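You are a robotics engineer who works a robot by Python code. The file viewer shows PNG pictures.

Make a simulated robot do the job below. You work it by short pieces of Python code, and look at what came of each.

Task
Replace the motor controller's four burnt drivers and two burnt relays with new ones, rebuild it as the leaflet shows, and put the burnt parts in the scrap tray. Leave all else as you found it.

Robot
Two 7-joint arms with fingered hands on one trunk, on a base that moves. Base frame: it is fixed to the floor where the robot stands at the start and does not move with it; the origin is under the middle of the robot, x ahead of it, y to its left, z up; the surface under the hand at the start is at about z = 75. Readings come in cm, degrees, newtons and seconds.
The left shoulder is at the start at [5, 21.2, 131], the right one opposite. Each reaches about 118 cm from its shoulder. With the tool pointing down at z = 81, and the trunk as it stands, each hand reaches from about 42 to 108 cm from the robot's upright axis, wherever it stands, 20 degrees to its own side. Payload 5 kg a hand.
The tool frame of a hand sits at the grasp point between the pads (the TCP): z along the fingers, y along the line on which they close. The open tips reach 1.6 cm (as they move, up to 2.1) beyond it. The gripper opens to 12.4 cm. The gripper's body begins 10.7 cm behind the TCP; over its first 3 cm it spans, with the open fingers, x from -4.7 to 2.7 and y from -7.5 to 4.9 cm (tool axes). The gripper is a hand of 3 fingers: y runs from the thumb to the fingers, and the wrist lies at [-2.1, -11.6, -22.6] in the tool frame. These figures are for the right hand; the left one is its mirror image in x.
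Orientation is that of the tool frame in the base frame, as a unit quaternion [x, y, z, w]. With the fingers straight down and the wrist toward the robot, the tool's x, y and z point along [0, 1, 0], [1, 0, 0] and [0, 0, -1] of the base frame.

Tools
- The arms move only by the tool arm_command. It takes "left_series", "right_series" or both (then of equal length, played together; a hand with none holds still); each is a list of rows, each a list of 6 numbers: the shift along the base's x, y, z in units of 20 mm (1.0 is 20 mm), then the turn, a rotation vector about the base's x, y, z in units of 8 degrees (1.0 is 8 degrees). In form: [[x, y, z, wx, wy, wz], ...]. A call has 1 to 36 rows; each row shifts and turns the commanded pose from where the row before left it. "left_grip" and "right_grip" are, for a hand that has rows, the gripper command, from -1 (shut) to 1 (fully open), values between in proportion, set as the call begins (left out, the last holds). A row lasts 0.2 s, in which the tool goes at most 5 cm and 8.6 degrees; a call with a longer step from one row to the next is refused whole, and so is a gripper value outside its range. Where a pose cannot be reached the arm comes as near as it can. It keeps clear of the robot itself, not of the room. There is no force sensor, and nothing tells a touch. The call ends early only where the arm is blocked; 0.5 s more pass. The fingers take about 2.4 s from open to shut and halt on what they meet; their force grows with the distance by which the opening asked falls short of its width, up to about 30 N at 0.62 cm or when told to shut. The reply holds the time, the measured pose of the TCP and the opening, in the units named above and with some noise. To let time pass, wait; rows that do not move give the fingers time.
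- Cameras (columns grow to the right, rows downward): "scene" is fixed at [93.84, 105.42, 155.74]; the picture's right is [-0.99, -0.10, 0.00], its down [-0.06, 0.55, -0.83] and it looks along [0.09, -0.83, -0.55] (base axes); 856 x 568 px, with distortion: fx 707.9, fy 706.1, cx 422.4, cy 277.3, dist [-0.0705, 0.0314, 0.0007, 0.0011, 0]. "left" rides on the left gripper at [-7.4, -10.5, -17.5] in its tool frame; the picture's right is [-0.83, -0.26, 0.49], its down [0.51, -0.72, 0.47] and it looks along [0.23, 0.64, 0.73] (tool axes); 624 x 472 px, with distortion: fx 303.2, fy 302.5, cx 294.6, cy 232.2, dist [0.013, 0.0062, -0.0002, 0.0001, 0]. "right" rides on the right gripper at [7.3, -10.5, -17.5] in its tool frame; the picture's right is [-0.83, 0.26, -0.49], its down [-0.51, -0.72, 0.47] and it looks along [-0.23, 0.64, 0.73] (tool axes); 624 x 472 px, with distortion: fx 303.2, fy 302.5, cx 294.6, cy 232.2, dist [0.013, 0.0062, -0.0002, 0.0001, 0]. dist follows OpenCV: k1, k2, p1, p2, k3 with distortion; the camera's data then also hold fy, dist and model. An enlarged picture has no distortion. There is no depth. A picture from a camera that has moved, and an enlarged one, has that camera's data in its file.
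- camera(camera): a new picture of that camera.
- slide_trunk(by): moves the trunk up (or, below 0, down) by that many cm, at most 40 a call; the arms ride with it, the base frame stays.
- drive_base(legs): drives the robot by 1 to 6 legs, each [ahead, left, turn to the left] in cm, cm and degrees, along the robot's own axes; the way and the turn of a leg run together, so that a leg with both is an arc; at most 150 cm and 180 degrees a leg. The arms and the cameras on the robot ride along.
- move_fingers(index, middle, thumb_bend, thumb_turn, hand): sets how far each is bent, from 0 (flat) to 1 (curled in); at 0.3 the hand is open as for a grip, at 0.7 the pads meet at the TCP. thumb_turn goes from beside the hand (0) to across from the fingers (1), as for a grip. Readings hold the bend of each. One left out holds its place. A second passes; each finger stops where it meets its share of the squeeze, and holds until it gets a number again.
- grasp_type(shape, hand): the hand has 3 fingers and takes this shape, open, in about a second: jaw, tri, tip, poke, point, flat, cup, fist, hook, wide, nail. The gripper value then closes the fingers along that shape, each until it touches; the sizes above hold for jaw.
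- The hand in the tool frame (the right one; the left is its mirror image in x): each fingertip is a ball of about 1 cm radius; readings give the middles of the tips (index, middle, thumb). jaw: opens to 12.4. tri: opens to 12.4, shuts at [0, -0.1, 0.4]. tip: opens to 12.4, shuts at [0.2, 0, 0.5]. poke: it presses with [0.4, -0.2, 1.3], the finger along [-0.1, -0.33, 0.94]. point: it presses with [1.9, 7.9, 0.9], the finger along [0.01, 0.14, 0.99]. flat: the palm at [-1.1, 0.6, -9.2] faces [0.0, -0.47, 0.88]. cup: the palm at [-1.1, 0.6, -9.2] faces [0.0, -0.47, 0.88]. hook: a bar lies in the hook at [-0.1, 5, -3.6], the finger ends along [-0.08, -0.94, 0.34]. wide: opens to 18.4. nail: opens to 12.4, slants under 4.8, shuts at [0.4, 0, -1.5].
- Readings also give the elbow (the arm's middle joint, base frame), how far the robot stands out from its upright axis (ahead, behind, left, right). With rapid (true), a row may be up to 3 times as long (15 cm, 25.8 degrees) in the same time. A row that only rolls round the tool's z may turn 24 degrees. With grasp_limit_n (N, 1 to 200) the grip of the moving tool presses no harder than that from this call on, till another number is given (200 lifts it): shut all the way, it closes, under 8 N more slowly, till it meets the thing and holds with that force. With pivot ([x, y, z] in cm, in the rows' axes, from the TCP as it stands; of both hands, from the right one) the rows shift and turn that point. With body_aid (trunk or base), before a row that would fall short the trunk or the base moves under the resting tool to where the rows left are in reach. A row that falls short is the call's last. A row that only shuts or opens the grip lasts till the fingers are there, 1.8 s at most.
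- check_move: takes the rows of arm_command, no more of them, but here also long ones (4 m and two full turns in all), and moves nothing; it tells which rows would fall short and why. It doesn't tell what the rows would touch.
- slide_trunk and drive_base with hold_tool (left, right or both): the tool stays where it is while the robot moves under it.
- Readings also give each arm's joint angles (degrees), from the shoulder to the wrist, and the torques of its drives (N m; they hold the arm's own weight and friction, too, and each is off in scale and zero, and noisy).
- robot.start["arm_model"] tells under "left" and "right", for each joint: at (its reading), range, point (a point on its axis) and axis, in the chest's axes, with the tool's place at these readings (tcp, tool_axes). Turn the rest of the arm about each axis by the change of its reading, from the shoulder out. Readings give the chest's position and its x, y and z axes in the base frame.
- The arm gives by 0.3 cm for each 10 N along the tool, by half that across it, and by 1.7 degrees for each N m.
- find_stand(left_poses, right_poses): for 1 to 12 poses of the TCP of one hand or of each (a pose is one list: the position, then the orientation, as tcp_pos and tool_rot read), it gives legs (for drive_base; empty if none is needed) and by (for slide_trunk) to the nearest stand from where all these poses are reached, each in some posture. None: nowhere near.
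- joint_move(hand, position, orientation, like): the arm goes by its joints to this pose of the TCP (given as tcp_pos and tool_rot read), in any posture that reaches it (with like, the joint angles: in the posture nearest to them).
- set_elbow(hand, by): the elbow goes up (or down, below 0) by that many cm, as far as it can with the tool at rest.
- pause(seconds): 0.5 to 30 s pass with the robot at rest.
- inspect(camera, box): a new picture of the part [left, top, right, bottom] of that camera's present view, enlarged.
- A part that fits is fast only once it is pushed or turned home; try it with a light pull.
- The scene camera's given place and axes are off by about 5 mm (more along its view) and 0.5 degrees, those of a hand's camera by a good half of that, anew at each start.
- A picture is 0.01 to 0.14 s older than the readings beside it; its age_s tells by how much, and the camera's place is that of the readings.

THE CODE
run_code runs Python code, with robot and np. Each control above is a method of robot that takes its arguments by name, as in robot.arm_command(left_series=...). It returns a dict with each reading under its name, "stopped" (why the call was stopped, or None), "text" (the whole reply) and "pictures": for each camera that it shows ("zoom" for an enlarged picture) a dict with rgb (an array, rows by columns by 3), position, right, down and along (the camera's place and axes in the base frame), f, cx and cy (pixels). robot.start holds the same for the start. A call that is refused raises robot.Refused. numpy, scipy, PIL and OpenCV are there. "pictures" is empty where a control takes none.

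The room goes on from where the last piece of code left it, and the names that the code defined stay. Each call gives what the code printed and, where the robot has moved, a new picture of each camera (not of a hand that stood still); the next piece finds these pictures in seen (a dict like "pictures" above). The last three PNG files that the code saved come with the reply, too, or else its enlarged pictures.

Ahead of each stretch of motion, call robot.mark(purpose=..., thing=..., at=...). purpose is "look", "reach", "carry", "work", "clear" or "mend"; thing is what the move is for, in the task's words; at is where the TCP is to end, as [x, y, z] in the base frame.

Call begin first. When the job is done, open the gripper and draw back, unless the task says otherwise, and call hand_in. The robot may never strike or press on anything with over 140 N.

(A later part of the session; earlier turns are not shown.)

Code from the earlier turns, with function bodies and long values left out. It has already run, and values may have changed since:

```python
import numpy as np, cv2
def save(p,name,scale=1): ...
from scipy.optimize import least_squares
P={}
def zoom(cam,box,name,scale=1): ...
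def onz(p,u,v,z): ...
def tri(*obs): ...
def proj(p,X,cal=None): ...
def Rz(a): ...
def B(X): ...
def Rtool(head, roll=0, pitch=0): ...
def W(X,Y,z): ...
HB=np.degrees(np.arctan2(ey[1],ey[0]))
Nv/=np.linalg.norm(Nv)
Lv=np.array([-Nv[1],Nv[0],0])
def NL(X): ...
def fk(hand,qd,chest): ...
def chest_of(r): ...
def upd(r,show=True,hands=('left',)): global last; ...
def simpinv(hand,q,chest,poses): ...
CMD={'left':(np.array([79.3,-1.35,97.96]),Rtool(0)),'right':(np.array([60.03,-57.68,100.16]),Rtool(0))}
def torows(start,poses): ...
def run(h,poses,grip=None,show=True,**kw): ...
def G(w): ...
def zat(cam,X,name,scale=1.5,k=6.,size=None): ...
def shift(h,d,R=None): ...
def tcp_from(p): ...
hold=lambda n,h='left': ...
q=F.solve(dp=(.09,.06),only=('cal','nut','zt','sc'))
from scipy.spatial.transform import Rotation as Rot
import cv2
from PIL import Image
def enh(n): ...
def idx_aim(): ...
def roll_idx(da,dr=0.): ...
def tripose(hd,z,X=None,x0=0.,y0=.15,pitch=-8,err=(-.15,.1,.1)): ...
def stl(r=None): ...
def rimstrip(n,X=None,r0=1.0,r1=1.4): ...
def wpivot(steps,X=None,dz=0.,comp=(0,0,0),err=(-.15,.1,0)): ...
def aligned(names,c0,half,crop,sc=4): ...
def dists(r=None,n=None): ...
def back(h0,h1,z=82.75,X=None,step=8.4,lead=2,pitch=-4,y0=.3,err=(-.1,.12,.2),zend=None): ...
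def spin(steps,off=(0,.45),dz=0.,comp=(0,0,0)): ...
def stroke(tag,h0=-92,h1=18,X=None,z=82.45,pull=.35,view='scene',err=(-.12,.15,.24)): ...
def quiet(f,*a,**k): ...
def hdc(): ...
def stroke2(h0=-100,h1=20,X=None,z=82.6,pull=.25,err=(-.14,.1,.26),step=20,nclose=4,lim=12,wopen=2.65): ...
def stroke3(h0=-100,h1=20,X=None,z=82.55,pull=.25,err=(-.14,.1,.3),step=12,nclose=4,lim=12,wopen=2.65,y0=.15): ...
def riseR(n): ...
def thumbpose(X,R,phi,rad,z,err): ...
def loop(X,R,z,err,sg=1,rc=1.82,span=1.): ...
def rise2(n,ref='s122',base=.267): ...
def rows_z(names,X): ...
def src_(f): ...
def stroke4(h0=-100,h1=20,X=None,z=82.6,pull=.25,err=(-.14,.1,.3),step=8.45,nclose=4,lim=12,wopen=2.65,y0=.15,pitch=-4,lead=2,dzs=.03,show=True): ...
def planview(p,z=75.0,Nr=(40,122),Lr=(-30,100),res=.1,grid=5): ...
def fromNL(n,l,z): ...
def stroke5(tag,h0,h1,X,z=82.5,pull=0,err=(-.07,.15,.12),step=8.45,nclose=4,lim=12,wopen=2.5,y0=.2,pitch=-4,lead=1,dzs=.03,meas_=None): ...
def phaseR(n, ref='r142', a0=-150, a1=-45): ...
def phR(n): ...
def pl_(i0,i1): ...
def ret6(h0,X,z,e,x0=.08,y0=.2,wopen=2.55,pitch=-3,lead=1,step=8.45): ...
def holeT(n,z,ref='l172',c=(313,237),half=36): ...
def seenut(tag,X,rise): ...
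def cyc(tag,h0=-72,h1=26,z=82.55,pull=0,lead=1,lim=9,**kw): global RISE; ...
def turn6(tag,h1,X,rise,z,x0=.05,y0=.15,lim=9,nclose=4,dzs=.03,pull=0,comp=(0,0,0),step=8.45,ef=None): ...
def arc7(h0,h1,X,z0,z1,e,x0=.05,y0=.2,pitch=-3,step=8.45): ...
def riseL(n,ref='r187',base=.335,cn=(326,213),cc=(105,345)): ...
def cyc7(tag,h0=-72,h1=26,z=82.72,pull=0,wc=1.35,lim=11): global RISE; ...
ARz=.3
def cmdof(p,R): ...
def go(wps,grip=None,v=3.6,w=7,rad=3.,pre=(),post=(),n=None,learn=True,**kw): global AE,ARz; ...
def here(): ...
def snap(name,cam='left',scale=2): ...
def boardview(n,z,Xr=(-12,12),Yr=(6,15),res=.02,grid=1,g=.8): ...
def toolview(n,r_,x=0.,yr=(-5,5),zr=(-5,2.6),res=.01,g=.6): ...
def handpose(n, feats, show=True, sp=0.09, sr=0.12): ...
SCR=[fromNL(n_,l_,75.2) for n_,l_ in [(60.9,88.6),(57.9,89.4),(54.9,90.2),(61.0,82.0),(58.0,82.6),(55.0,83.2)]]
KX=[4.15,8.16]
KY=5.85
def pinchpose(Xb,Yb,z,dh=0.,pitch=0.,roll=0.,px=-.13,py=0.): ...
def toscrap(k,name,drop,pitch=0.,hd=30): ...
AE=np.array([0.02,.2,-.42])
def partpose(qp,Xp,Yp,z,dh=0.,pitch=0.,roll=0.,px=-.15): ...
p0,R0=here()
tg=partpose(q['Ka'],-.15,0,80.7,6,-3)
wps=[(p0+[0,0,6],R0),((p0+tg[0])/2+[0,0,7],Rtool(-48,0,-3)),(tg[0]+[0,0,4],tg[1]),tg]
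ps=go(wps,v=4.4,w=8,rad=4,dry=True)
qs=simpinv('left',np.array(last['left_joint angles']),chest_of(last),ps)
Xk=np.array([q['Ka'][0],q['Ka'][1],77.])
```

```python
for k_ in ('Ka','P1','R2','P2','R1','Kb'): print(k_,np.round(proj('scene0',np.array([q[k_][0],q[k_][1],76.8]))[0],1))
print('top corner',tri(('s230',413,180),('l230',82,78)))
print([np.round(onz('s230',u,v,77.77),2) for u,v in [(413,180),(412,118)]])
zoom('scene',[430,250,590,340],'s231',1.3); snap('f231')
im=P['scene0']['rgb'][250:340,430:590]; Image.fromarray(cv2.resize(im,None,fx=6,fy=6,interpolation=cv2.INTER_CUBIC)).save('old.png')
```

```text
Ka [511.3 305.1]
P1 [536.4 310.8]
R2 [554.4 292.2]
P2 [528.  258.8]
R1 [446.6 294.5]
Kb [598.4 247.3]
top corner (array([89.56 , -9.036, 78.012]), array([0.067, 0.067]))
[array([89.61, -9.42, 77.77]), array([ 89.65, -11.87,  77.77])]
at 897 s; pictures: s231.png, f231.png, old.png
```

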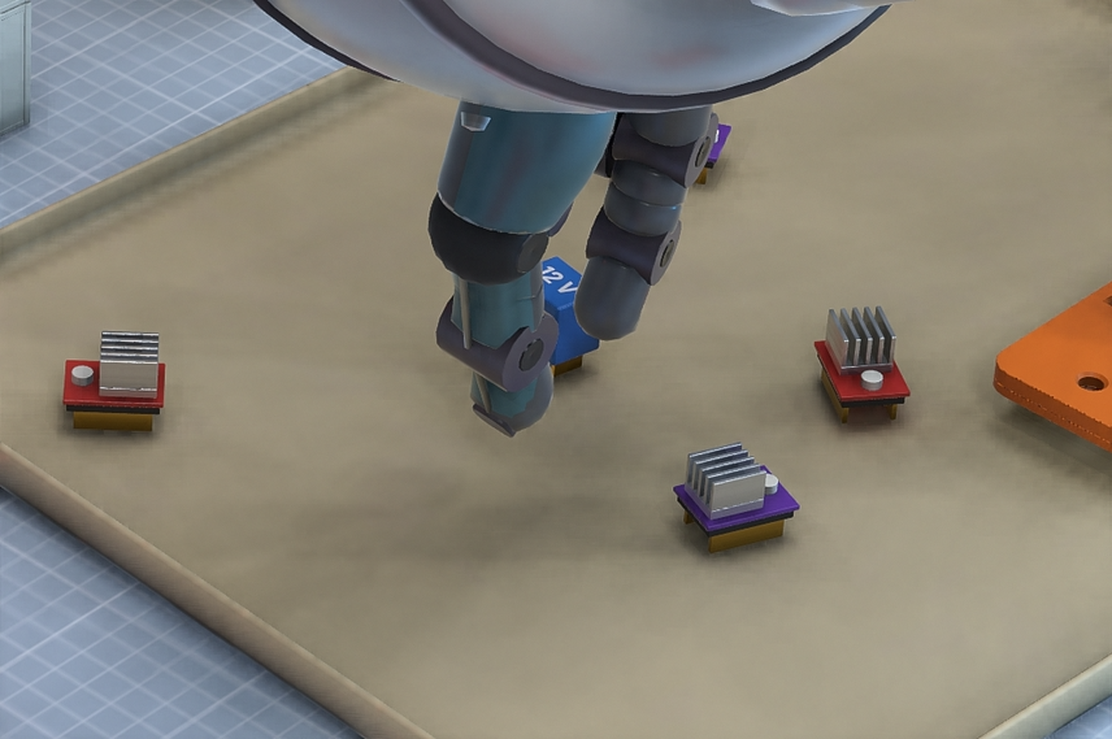

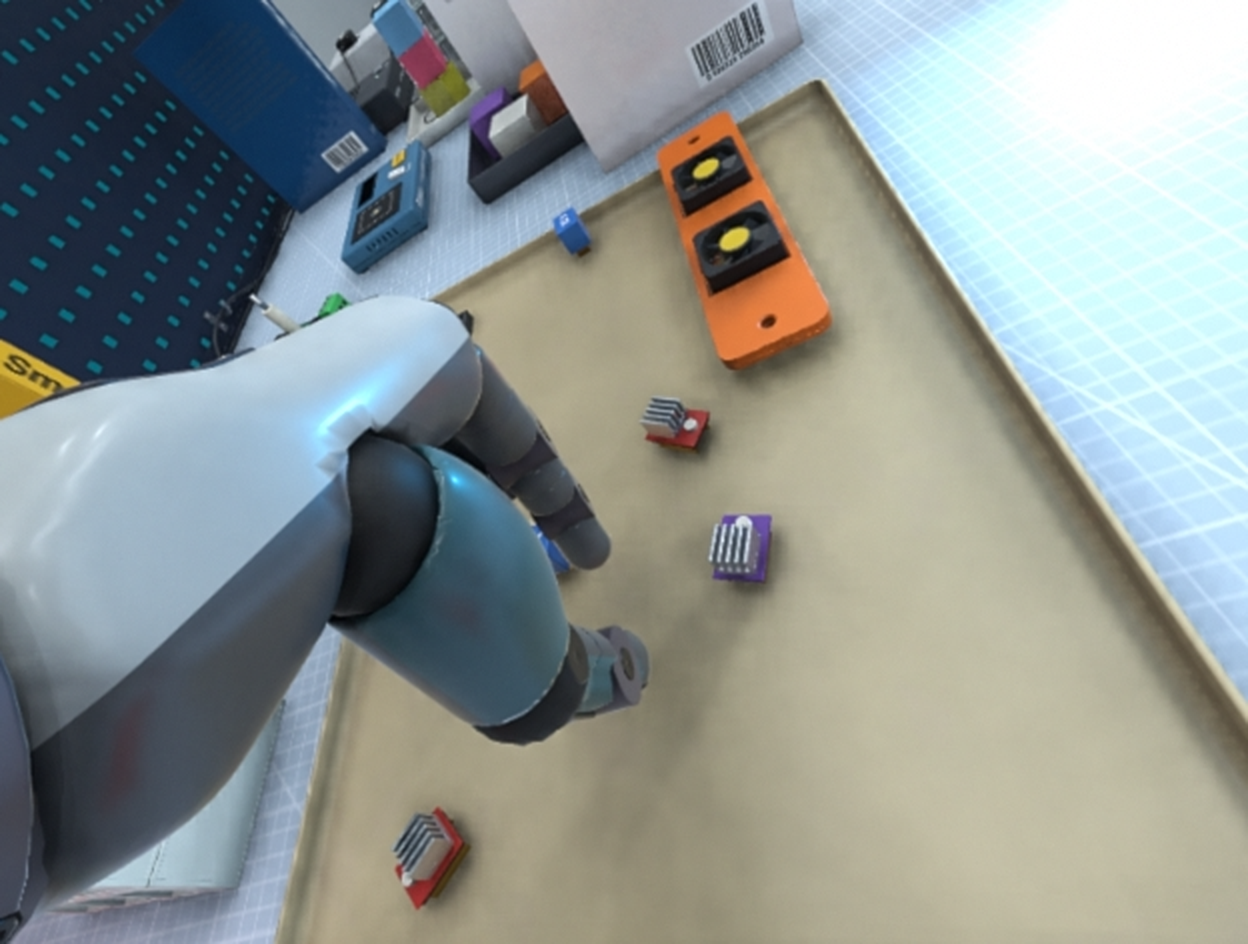

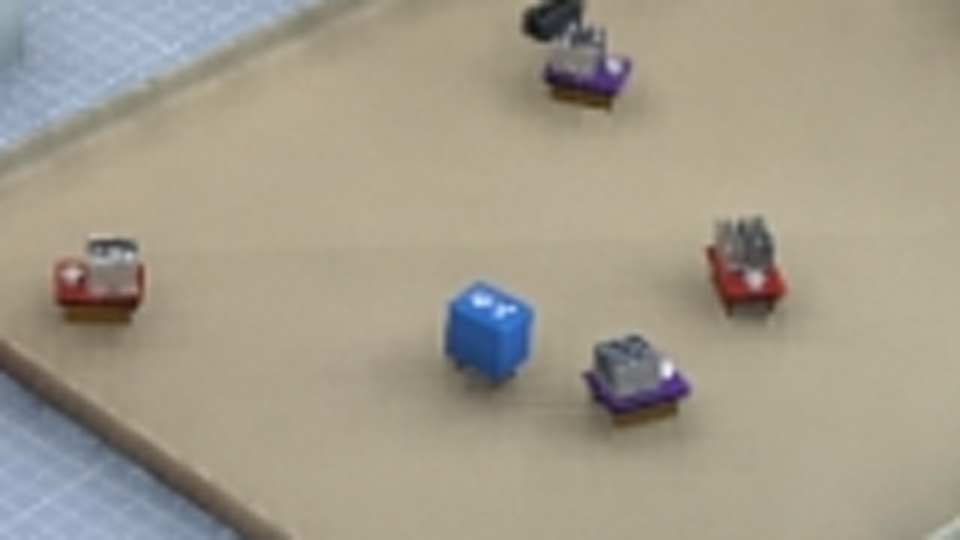

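```python
print(last['left_joint angles'])
RL={'tFR':(1.03,-.79,2.61),'tFL':(-1.03,-.79,2.61),'tBR':(1.03,.79,2.61),'tBL':(-1.03,.79,2.61),'bFR':(1.04,-.8,.70),'bBR':(1.04,.8,.70),'bFL':(-1.04,-.8,.7),'bBL':(-1.04,.8,.7),'pFR':(.75,-.48,0),'pBR':(.75,.48,0),'pFL':(-.75,-.48,0),'pBL':(-.75,.48,0)}
DR={'pcbFR':(.985,-1.4,1.055),'pcbFL':(-.985,-1.4,1.055),'pcbBR':(.985,1.4,1.055),'pcbBL':(-.985,1.4,1.055),'hsFR':(.72,-.39,2.305),'hsFL':(-.72,-.39,2.305),'hsBR':(.72,1.19,2.305),'hsBL':(-.72,1.19,2.305),'hbFR':(.73,-.39,1.055),'hbBR':(.73,1.19,1.055),'hbFL':(-.73,-.39,1.055),'hbBL':(-.73,1.19,1.055),'trim':(0,-.904,1.387),'pFR':(.767,-1.1,0),'pBR':(.767,1.1,0),'pFL':(-.767,-1.1,0),'pBL':(-.767,1.1,0)}
def partR(x): return Rz(x[3])@Rot.from_rotvec(np.radians([x[4],x[5],0])).as_matrix()
def fitpart(M,obs,x0,sig=(5,5,.02,90,.2,.2),cams=None,show=True):
    # x: origin (pin-bottom centre) xyz, yaw, tilt about own X, about own Y; fixed cameras get a free 2-D offset (sigma cams[name] cm)
    x0=np.array(x0,float); names=list(obs); cams=cams or {}
    def res(x,parts=False):
        out=[]; R=partR(x)
        for i,n in enumerate(names):
            pic=P[n]; pts=np.array([M[k] if isinstance(k,str) else k for k in obs[n]],float)@R.T+x[:3]; uv=np.array(list(obs[n].values()),float)
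            k=pic['f']*pic.get('scale',1)/np.linalg.norm(np.array(pic['position'])-x[:3])
            out.append((((proj(pic,pts)-uv)/k+x[6+2*i:8+2*i])/.025).ravel())
        if parts: return out
        s=np.repeat([cams.get(n,.001 if P[n]['cam']=='left' else .12) for n in names],2)
        return np.concatenate(out+[(x[:6]-x0)/np.array(sig),x[6:]/s])
    s=least_squares(res,np.concatenate([x0,np.zeros(2*len(names))])); x=s.x; sd=np.sqrt(np.diag(np.linalg.inv(s.jac.T@s.jac)))
    if show: print('  part',np.round(x[:6],2),'+-',np.round(sd[:6],2),'off',np.round(x[6:],2),'res',[np.round(o*.025,2).tolist() for o in res(x,True)])
    return x[:6]
xk=fitpart(RL,{'s230':{'tFR':(413,180),'tBL':(412,118),'bBR':(466,233),'bFR':(410,255)},'l230':{'tFR':(82,78),'bFR':(188,152)}},(89.6,-10.4,75.14,-235,0,0))
```

```text
[80.2, 75.7, -89.7, 96.4, 124.2, -47.6, -82.5]
  part [  89.52  -10.53   75.14 -231.18   -0.     -0.18] +- [0.02 0.03 0.02 0.64 0.19 0.19] off [-0.09 -0.07  0.   -0.  ] res [[0.03, 0.05, 0.01, -0.02, -0.01, -0.02, -0.03, -0.01], [0.02, -0.0, -0.02, 0.0]]
at 897 s; pictures: none, as the robot has not moved
```

```python
q['Ka']=np.array([xk[0],xk[1],xk[3]]); tg=partpose(q['Ka'],-.15,0,78.07,6,-3)
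robot.mark(purpose='reach',thing='new relay for K2',at=list(np.round(tg[0],1)))
r=go([(tg[0]+[0,0,2.7],tg[1]),tg],v=2.,w=5,rad=.8)
Xk=np.array([q['Ka'][0],q['Ka'][1],77.]); zat('left',Xk,'l232',1.5,6); zat('scene',Xk+[0,0,.5],'s232',1.,12)
```

```text
rows 6 clear (np.float64(5.8), 'leaflet') row 4 q [ 82.  65. -89.  87. 124. -58. -92.]
   err [-0.06  0.23 -0.48] [0.31 0.11 0.26]
898.8 [89.78, -10.8, 77.94] hd -135 w 2.56 I -0.19 2.38 0.53 T 0.04 -2.42 0.39 F [-0.8  0.1  0.8] el 120.15
at 899 s; pictures: scene, left, l232.png, s232.png
```

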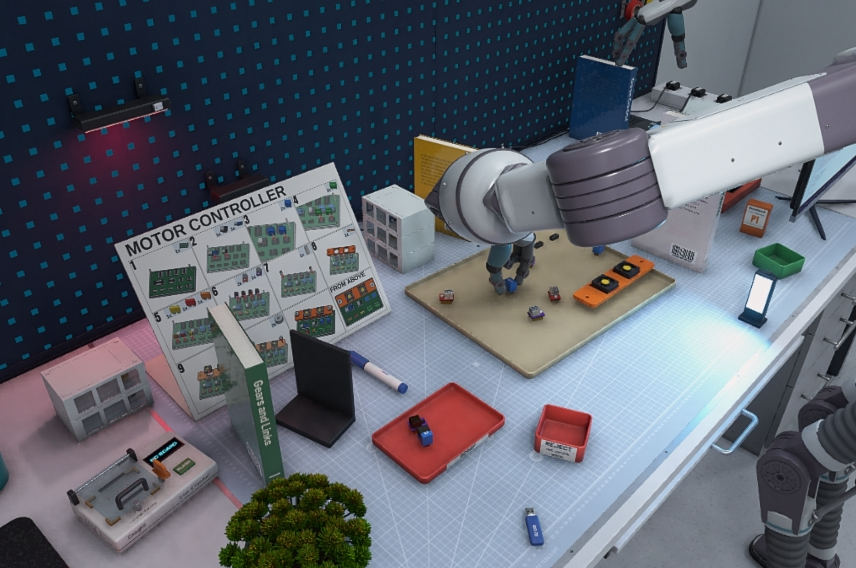

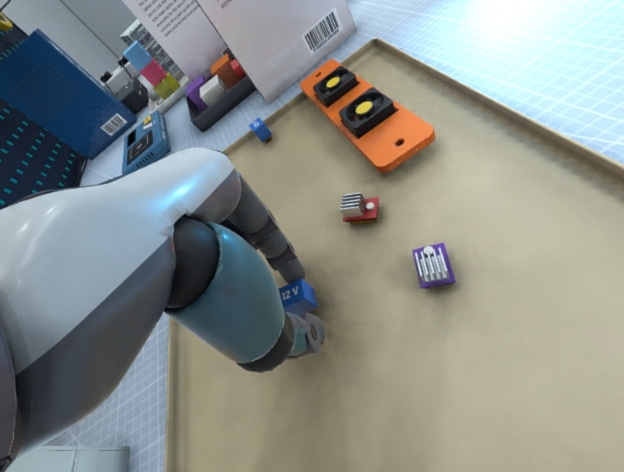

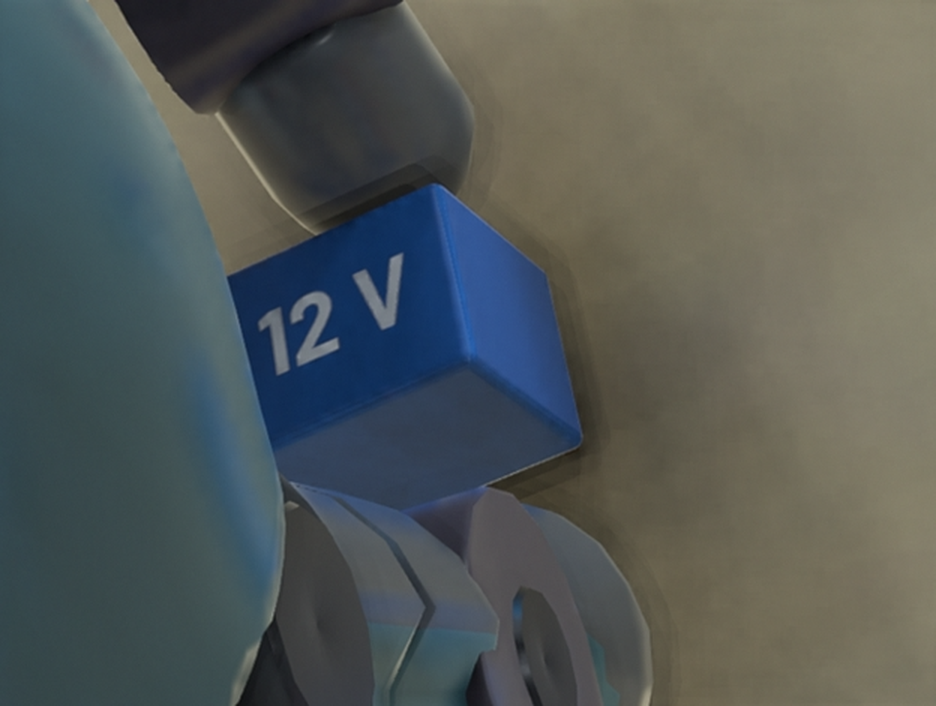

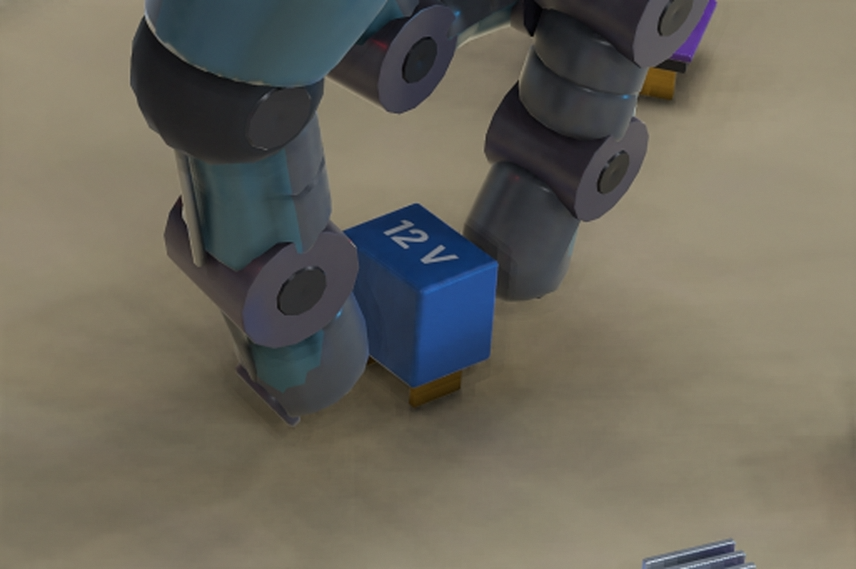

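```python
def intool_(x,n):
    p,R=tcp_from(n); Rp=partR(x); t=R.T@(x[:3]-p); Rr=R.T@Rp
    top=t+Rr@np.array([0,0,2.2]); print('  in tool: pins',np.round(t,2),' at 2.2 up',np.round(top,2),' yaw %.1f'%np.degrees(np.arctan2(-Rr[0,1],Rr[1,1])*-1),' up axis',np.round(Rr[:,2],3)); return t,Rr
xk=fitpart(RL,{'l232':{'tBR':(437,185),'tFR':(468,360),'bFR':(581,441),'bBR':(545,272)},'s232':{'tBL':(416,204),'tBR':(497,262),'tFR':(421,291),'bFR':(414,386),'bBR':(490,357),'pFR':(409,405),'pBR':(461,388)}},(89.5,-10.5,75.14,-231,0,0),sig=(5,5,.06,90,.2,.2))
t,Rr=intool_(xk,'l232')
```

```text
part [  89.73  -11.29   75.14 -231.23    0.01    0.02] +- [0.02 0.04 0.06 0.5  0.18 0.18] off [-0.    0.    0.08  0.06] res [[-0.0, 0.01, 0.02, -0.02, -0.0, 0.0, -0.01, 0.01], [0.03, 0.0, -0.03, -0.0, -0.01, -0.01, -0.02, -0.0, -0.03, -0.01, 0.09, 0.02, -0.03, 0.01]]
  in tool: pins [0.37 0.43 2.92]  at 2.2 up [0.36 0.54 0.73]  yaw -6.0  up axis [-0.005  0.051 -0.999]
at 899 s; pictures: none, as the robot has not moved
```

```python
R_=CMD['left'][1]; d_=R_@np.array([.36+.3,.54+.08,0]); d_[2]=.05
r=quiet(run,'left',[shift('left',.5*d_),shift('left',d_)],show=False); stl()
zat('left',xk[:3]+[0,0,1.8],'l233',1.5,6); zat('scene',xk[:3]+[0,0,2.3],'s233',1.,12)
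```

```text
899.6 [89.87, -11.61, 78.07] hd -135 w 2.56 I -0.19 2.38 0.53 T 0.04 -2.42 0.39 F [-0.7  0.5  1.1] el 119.46
at 900 s; pictures: scene, left, l233.png, s233.png
```

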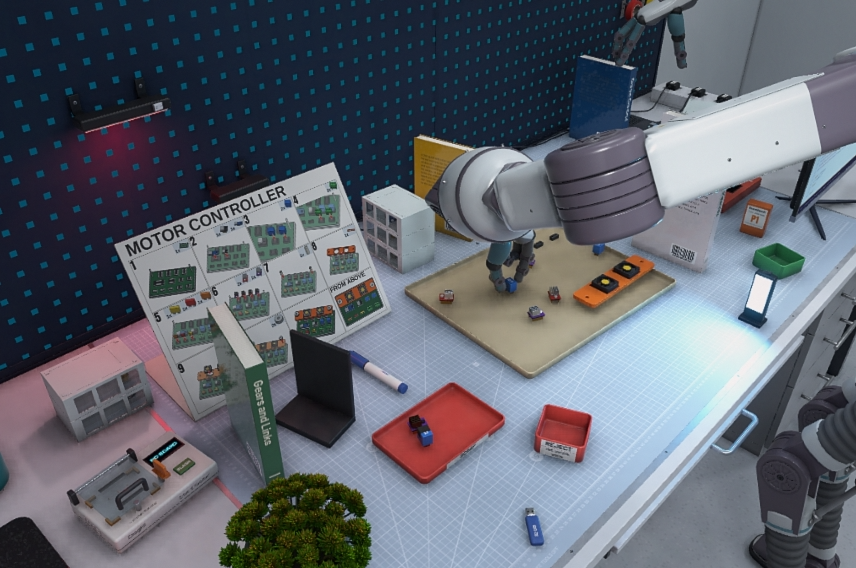

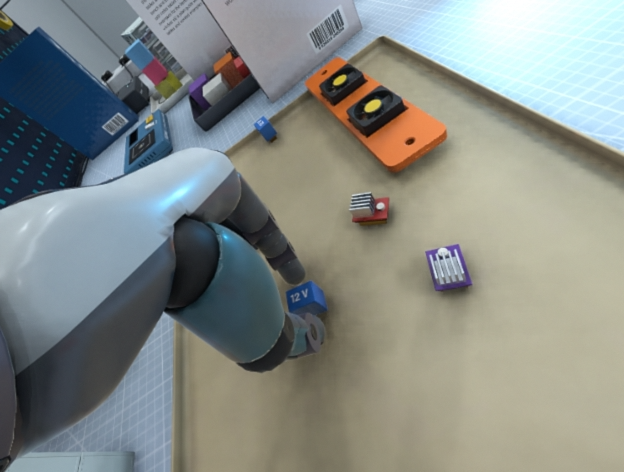

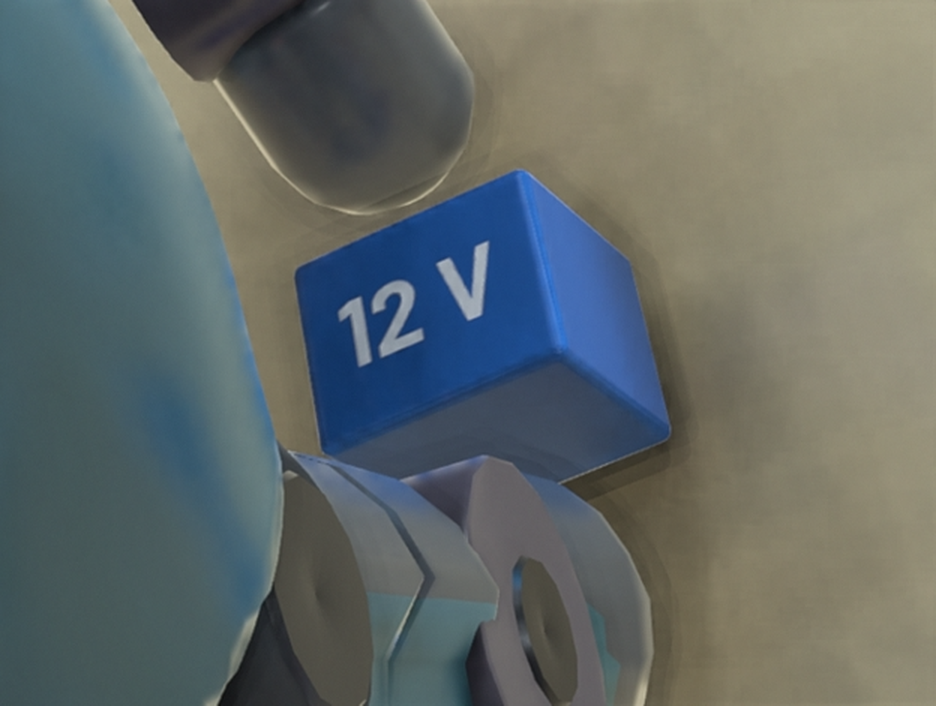

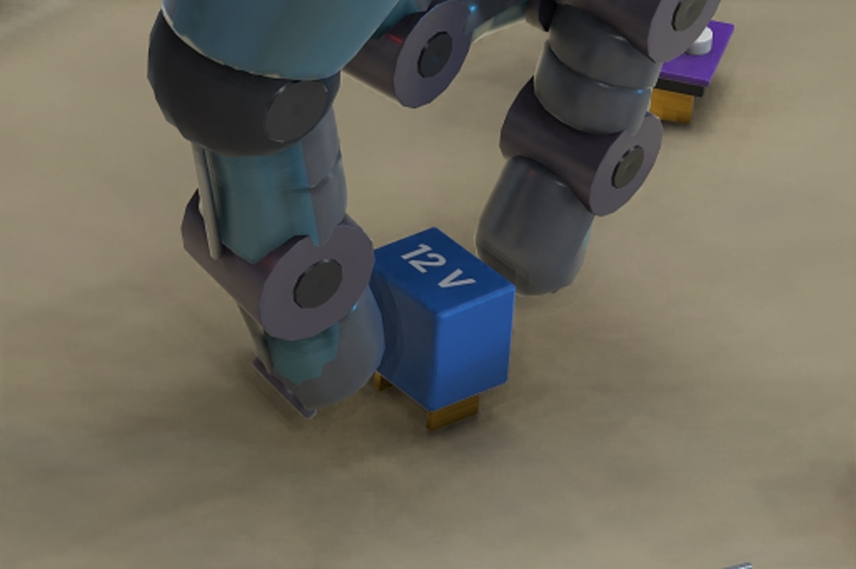

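```python
xk=fitpart(RL,{'l233':{'tBR':(521,172),'tFR':(561,350),'bFR':(669,436),'bBR':(629,259),'tBL':(296,270),'tFL':(322,448)}},(89.7,-11.3,75.14,-231,0,0),sig=(5,5,.06,90,.2,.2))
t,Rr=intool_(xk,'l233'); top=t+Rr@[0,0,2.2]; assert abs(top[0]+.3)<.2 and abs(top[1]+.08)<.2
r=quiet(run,'left',hold(4),grip=-1,grasp_limit_n=18,show=False); stl()
zat('left',xk[:3]+[0,0,1.8],'l234',1.5,6); zat('scene',xk[:3]+[0,0,2.3],'s234',1.,12)
```

```text
part [  89.66  -11.25   75.19 -231.27    0.02   -0.01] +- [0.02 0.04 0.05 0.47 0.19 0.19] off [-0. -0.] res [[-0.01, -0.0, -0.02, 0.01, -0.01, -0.0, -0.02, 0.02, 0.03, -0.01, 0.03, -0.01]]
  in tool: pins [-0.28 -0.18  2.81]  at 2.2 up [-0.3  -0.06  0.62]  yaw -6.0  up axis [-0.005  0.05  -0.999]
901.5 [89.87, -11.59, 78.06] hd -135 w 1.25 I -0.34 1.37 0.47 T -0.05 -1.83 0.29 F [-0.7  0.4  0.8] el 119.46
at 902 s; pictures: scene, left, l234.png, s234.png
```

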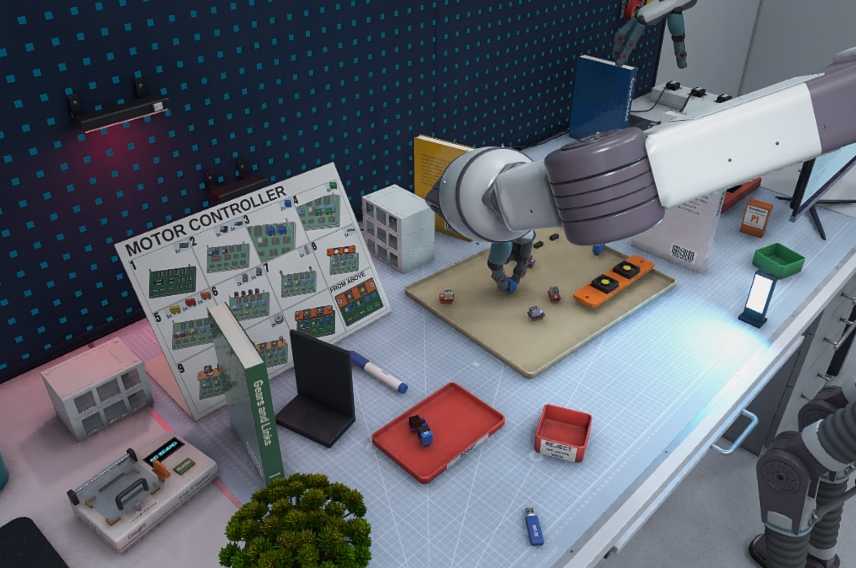

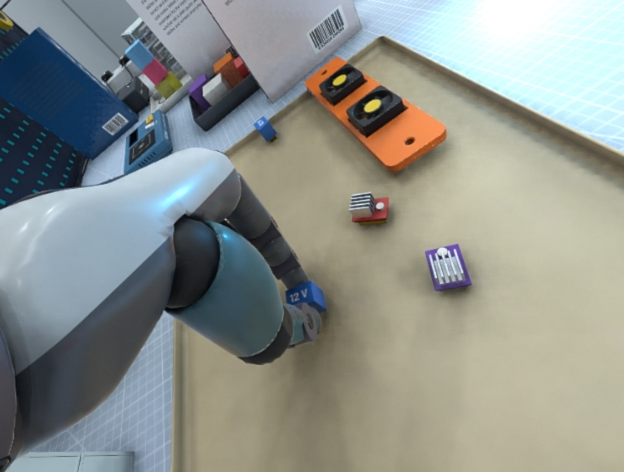

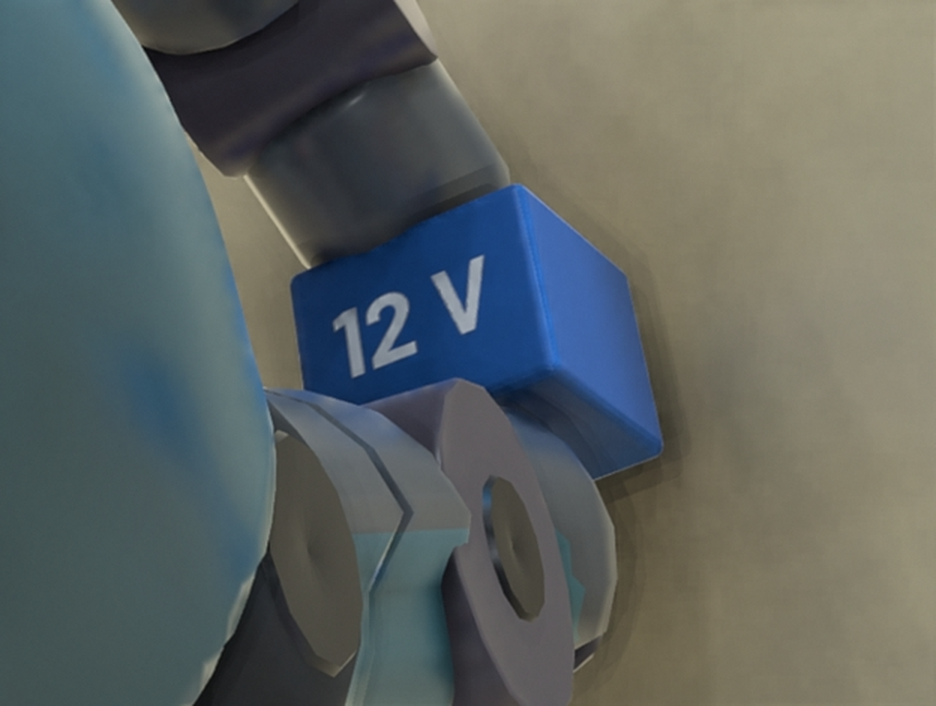

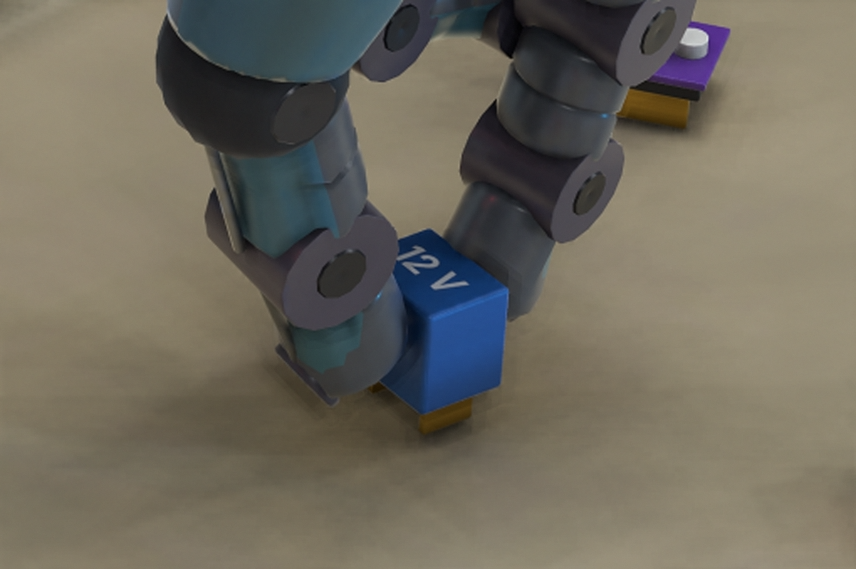

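```python
print(P['l234'].keys(), P['l234'].get('scale'), P['l234']['rgb'].shape)
save(P['l234'],'a.png',P['l234'].get('scale',1)); save(P['s234'],'b.png',P['s234'].get('scale',1)); snap('l240')
print(here(), AE, ARz); stl()
```

```text
dict_keys(['position', 'right', 'down', 'along', 'f', 'cx', 'cy', 'age_s', 'rgb', 'scale', 'cam']) 1.5 (471, 624, 3)
(array([ 89.789, -11.681,  78.029]), array([[ 0.704, -0.709, -0.037],
       [-0.71 , -0.703, -0.037],
       [-0.   ,  0.052, -0.999]])) [-0.072  0.255 -0.441] 0.3041339920759285
901.5 [89.87, -11.59, 78.06] hd -135 w 1.25 I -0.34 1.37 0.47 T -0.05 -1.83 0.29 F [-0.7  0.4  0.8] el 119.46
at 902 s; pictures: a.png, b.png, l240.png
```

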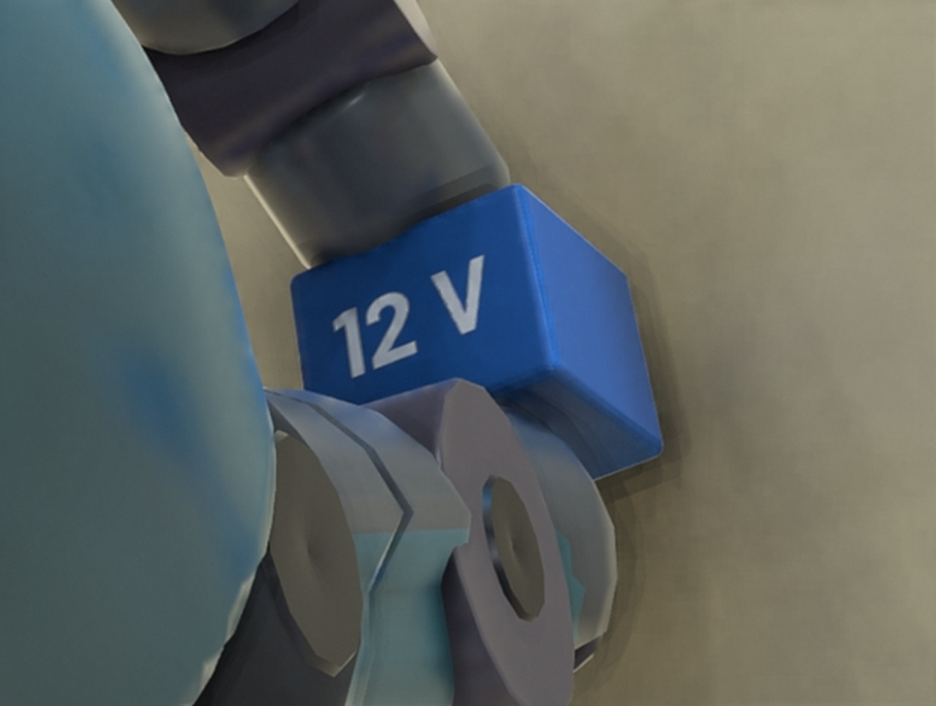

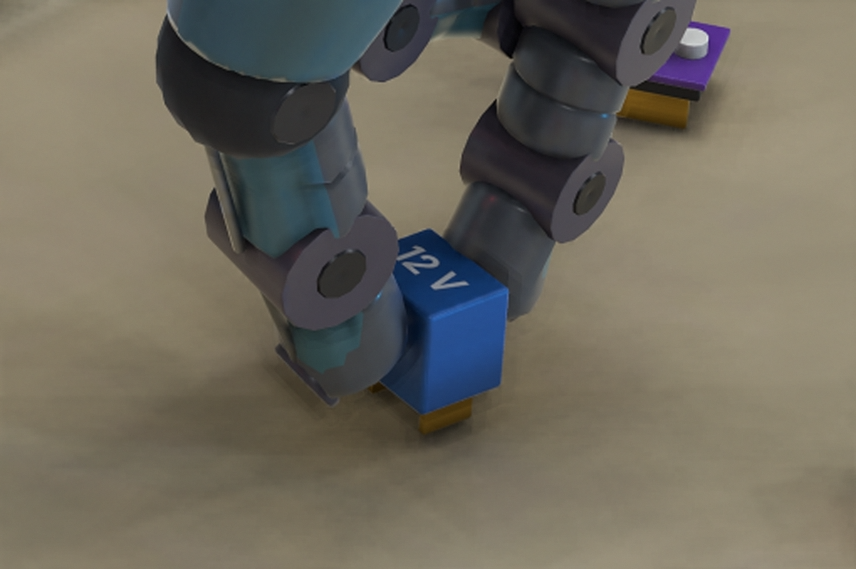

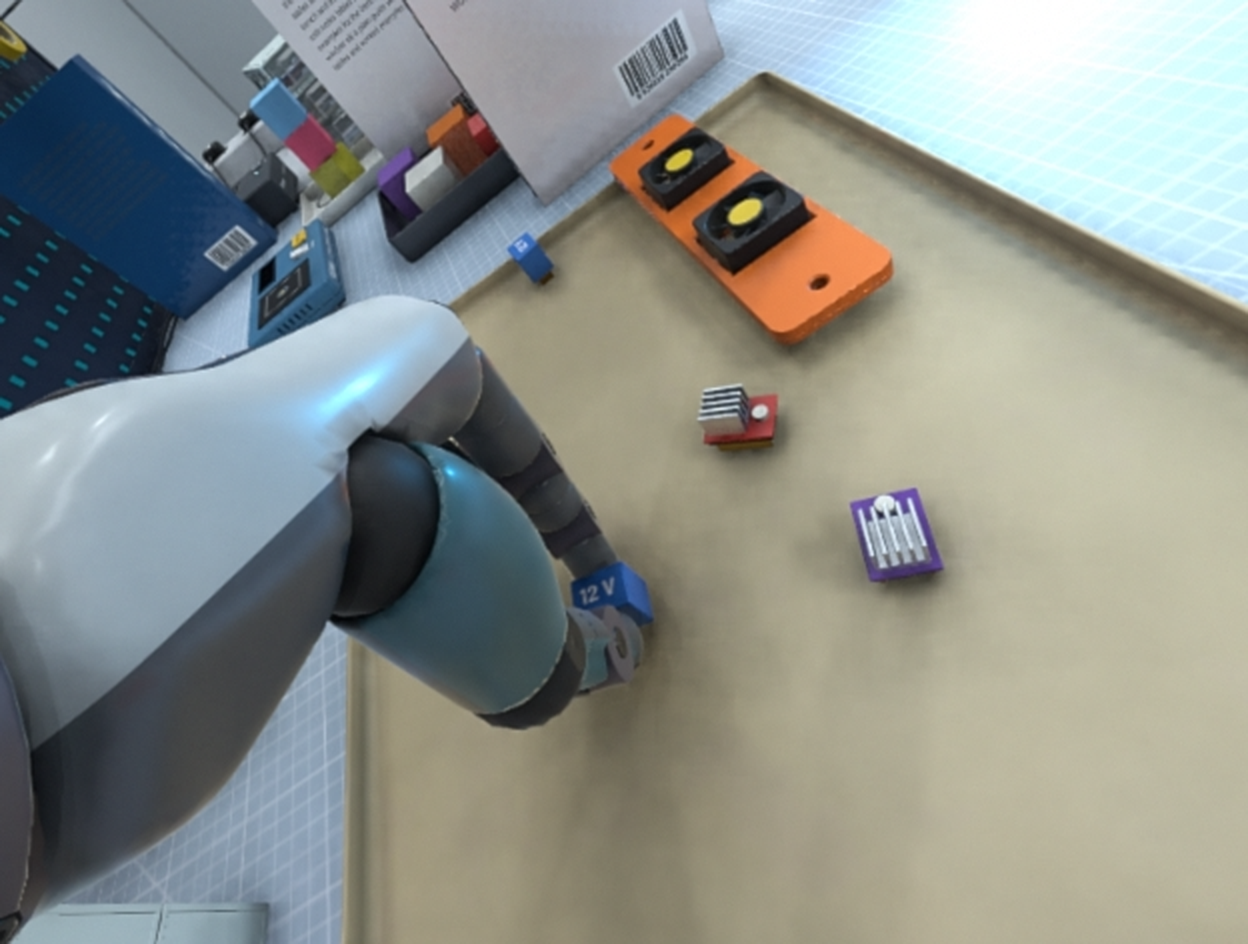

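```python
obs={'l234':{'tBR':(517,184),'tFR':(552,369),'bFR':(662,450),'bBR':(626,274),'tBL':(291,279)},
     's234':{'tFR':(428,318),'tBR':(507,287),'tBL':(430,229),'bFR':(422,413),'bBR':(501,385)}}
x=fitpart(RL,obs,[89.8,-11.4,75.14,129,0,0],sig=(5,5,.02,90,1.5,1.5))
t,Rr=intool_(x,'l234')
```

```text
part [ 89.64 -11.3   75.15 127.26   0.72  -0.33] +- [0.02 0.03 0.02 0.45 0.46 0.48] off [-0. -0.  0.  0.] res [[-0.01, 0.03, -0.01, -0.01, -0.01, -0.01, -0.03, -0.0, 0.06, -0.0], [0.01, -0.02, -0.02, 0.02, 0.01, 0.02, 0.01, -0.0, -0.02, -0.02]]
  in tool: pins [-0.25 -0.11  2.85]  at 2.2 up [-0.25 -0.02  0.65]  yaw -7.5  up axis [ 0.003  0.039 -0.999]
at 902 s; pictures: none, as the robot has not moved
```

```python
def inspose(t,Rr,Xb,Yb,zp,dyaw=0.):
    R=Rz(HB-90+dyaw)@Rr.T; return W(Xb,Yb,zp)-R@t,R
# keep the part upright as it stood on the tray
p0,R0=here()
x0=x.copy(); x0[4:]=0; t,Rr=intool_(x0,'l234'); IN=(t,Rr)
pk,Rk=inspose(t,Rr,KX[1],KY,78.0); print(pk,B(pk))
robot.mark(purpose='carry',thing='new relay',at=list(np.round(pk,1)))
wps=[(p0+[0,0,5],R0),(fromNL(84,30,87),Rtool(-85,0,-3)),(pk+[0,0,6],Rk),(pk,Rk)]
ps=go(wps,v=4.0,rad=4,dry=True)
print(np.round([np.r_[p,0][:3] for p,R in ps],1))
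```

```text
in tool: pins [-0.25 -0.11  2.85]  at 2.2 up [-0.26  0.01  0.65]  yaw -7.5  up axis [-0.005  0.051 -0.999]
[ 86.46  -53.218  80.847] [ 7.901  5.776 80.847]
rows 17 clear (np.float64(5.8), 'leaflet') row 0 q [ 89.  27. -92.  79.  38. -51.  61.]
[[ 89.9 -11.9  80. ]
 [ 89.7 -12.4  83. ]
 [ 88.9 -15.1  84.1]
 [ 88.  -17.7  84.6]
 [ 87.2 -20.3  85.2]
 [ 86.3 -22.9  85.7]
 [ 85.5 -25.6  86.2]
 [ 84.7 -28.2  86.8]
 [ 84.  -31.1  87.2]
 [ 84.  -34.7  87.4]
 [ 84.5 -38.5  87.4]
 [ 85.  -42.3  87.4]
 [ 85.5 -46.1  87.3]
 [ 86.1 -49.9  87.3]
 [ 86.5 -53.2  85.9]
 [ 86.5 -53.5  82.8]
 [ 86.5 -53.5  81.3]]
at 902 s; pictures: none, as the robot has not moved
```

```python
r=go(wps,v=4.0,rad=4,post=1)
zat('left',W(KX[1],KY,78),'l241',1.5,5); zat('scene',W(KX[1],KY,78),'s241',1.,9); zat('right',W(KX[1],KY,78),'r241',1.5,7)
```

```text
rows 18 clear (np.float64(5.8), 'leaflet') row 0 q [ 89.  27. -92.  79.  38. -51.  61.]
   err [-0.09  0.29 -0.5 ] [-0.14  0.33  0.06]
905.5 [86.44, -53.18, 80.79] hd -51 w 1.24 I -0.34 1.37 0.47 T -0.05 -1.83 0.29 F [ 0.2 -0.1  0.1] el 114.01
at 905 s; pictures: scene, left, l241.png, s241.png, r241.png
```

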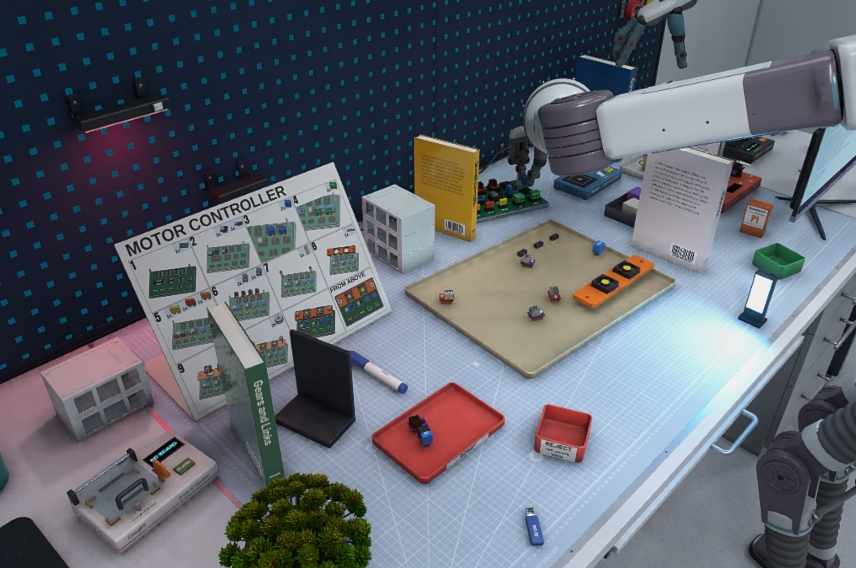

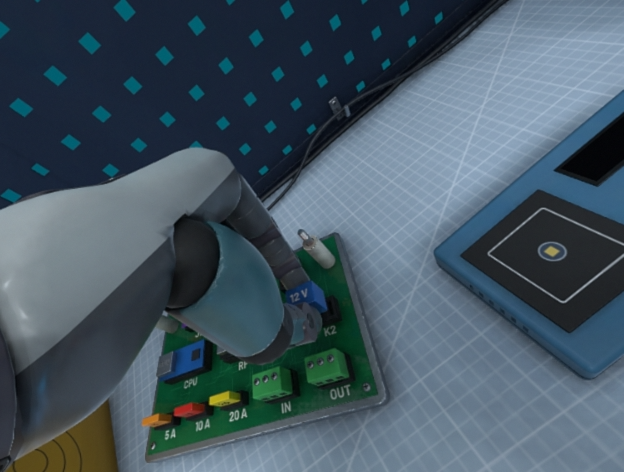

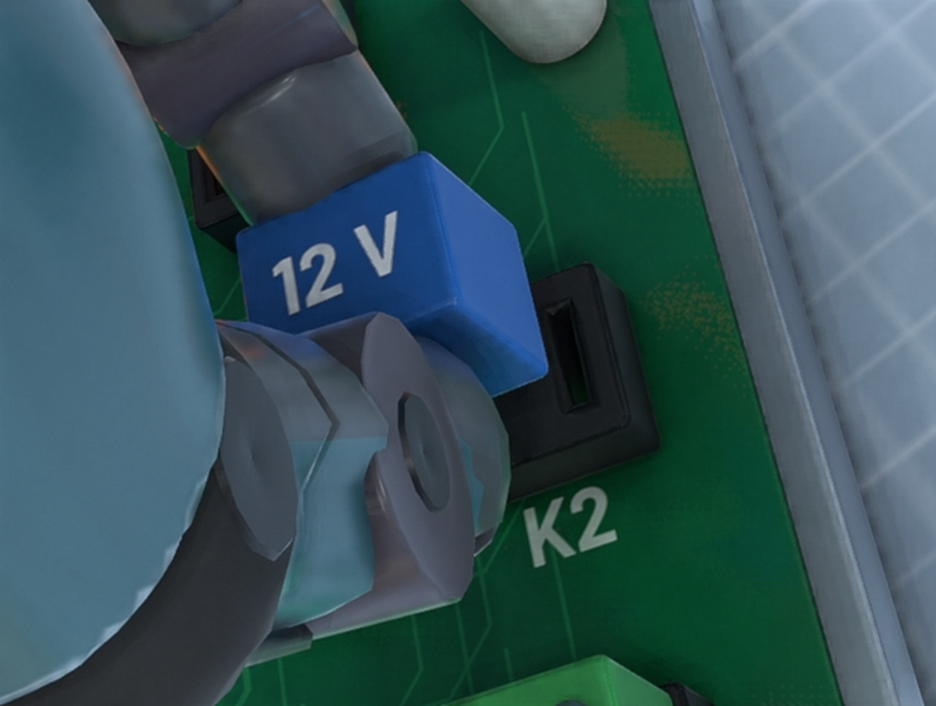

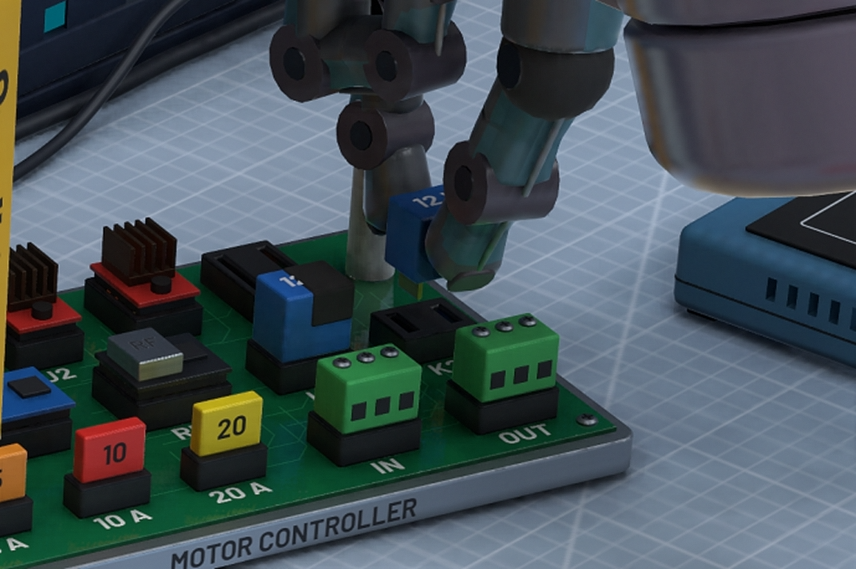

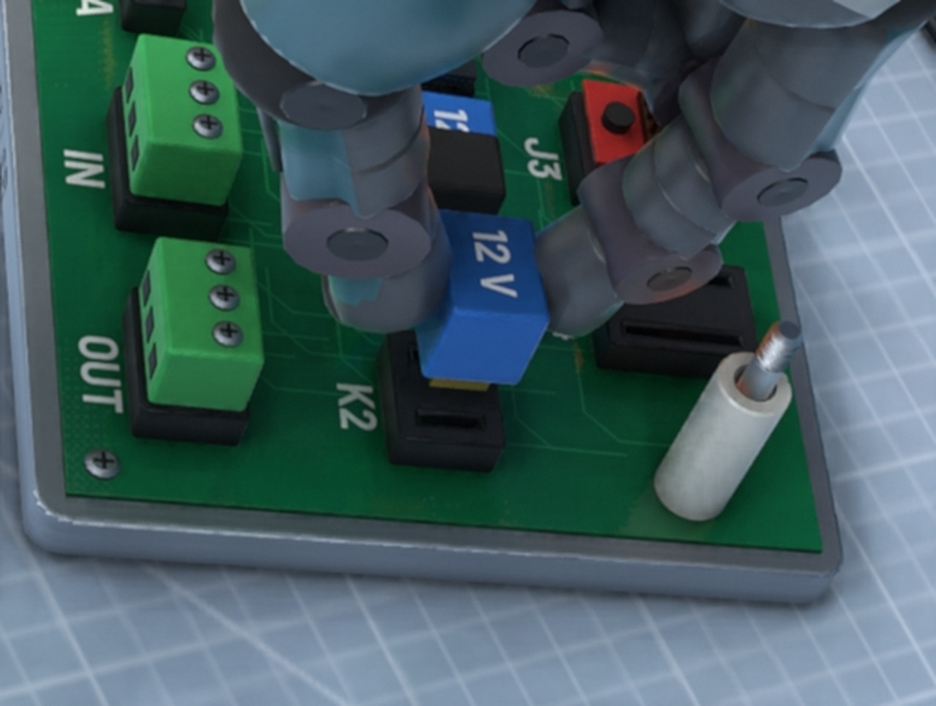

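```python
from PIL import Image, ImageDraw
def sockmodel(hx,hy,sx,sw,sl,zt):
    S={}
    for a,sxn in(('R',1),('L',-1)):
        for b,syn in(('F',-1),('B',1)):
            S['St'+b+a]=(sxn*hx,syn*hy,zt); S['Sb'+b+a]=(sxn*hx,syn*hy,76.15)
            S['o'+b+a]=(sxn*(sx+sw),syn*sl,zt); S['i'+b+a]=(sxn*(sx-sw),syn*sl,zt)
    return S
KS=[1.19,.96,.68,.18,.62,77.0]; JS=[1.08,1.49,.70,.18,1.22,76.98]
def relfit(M,SP,C,obs,x0,prior=None,free=False,sig=(1,1,1,10,2,2),show=True,camsd={}):
    # part pose in board frame rel. to socket centre C; each camera gets a small 3-D shift (+ a small turn about z)
    names=list(obs); x0=np.array(x0,float); n=len(names)
    def unpack(v): return v[:6],v[6:6+4*n].reshape(n,4),np.array(SP)+v[6+4*n:12+4*n],v[12+4*n:]
    def world(Pb): return np.array([W(C[0]+a,C[1]+b,c) for a,b,c in Pb])
    def pts(k,x,S,dm):
        if k in S: return np.array(S[k])
        m=np.array(M[k],float); 
        return partR(x)@m+x[:3]
    c0=W(C[0],C[1],77.)
    def res(v,parts=False):
        x,cs,sp,dm=unpack(v); S=sockmodel(*sp); out=[]
        for i,nm in enumerate(names):
            pic=P[nm]; X=world([pts(k,x,S,dm) for k in obs[nm]]); X=(X-c0)@Rz(cs[i,3]).T+c0+cs[i,:3]
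            k=pic['f']*pic.get('scale',1)/np.linalg.norm(np.array(pic['position'])-c0)
            out.append(((proj(pic,X)-np.array(list(obs[nm].values()),float))/k/.025).ravel())
        if parts: return out
        ex=[(x-x0)/np.array(sig),(cs/np.array([.2,.2,.2,.5])).ravel(),(sp-np.array(SP))/(.08 if free else .002)]
        return np.concatenate(out+ex)
    s=least_squares(res,np.concatenate([x0,np.zeros(4*n+6)])); x,cs,sp,dm=unpack(s.x); sd=np.sqrt(np.diag(np.linalg.inv(s.jac.T@s.jac)))
    if show:
        print('  part rel socket',np.round(x,2),'+-',np.round(sd[:6],2)); print('  cams',np.round(cs,2).tolist(),'sock',np.round(sp,2))
        for nm,o in zip(names,res(s.x,True)): print('  ',nm,{k:np.round(e,2).tolist() for k,e in zip(obs[nm],o.reshape(-1,2)*.025) if np.abs(e).max()>.03})
    return x,cs,sp
zat('left',W(KX[1]+.5,KY,77.8),'l242',2,8); zat('scene',W(KX[1],KY,77.8),'s242',1.5,20); zat('right',W(KX[1],KY,77.8),'r242',2,16)
```

```text
at 905 s; pictures: l242.png, s242.png, r242.png
```

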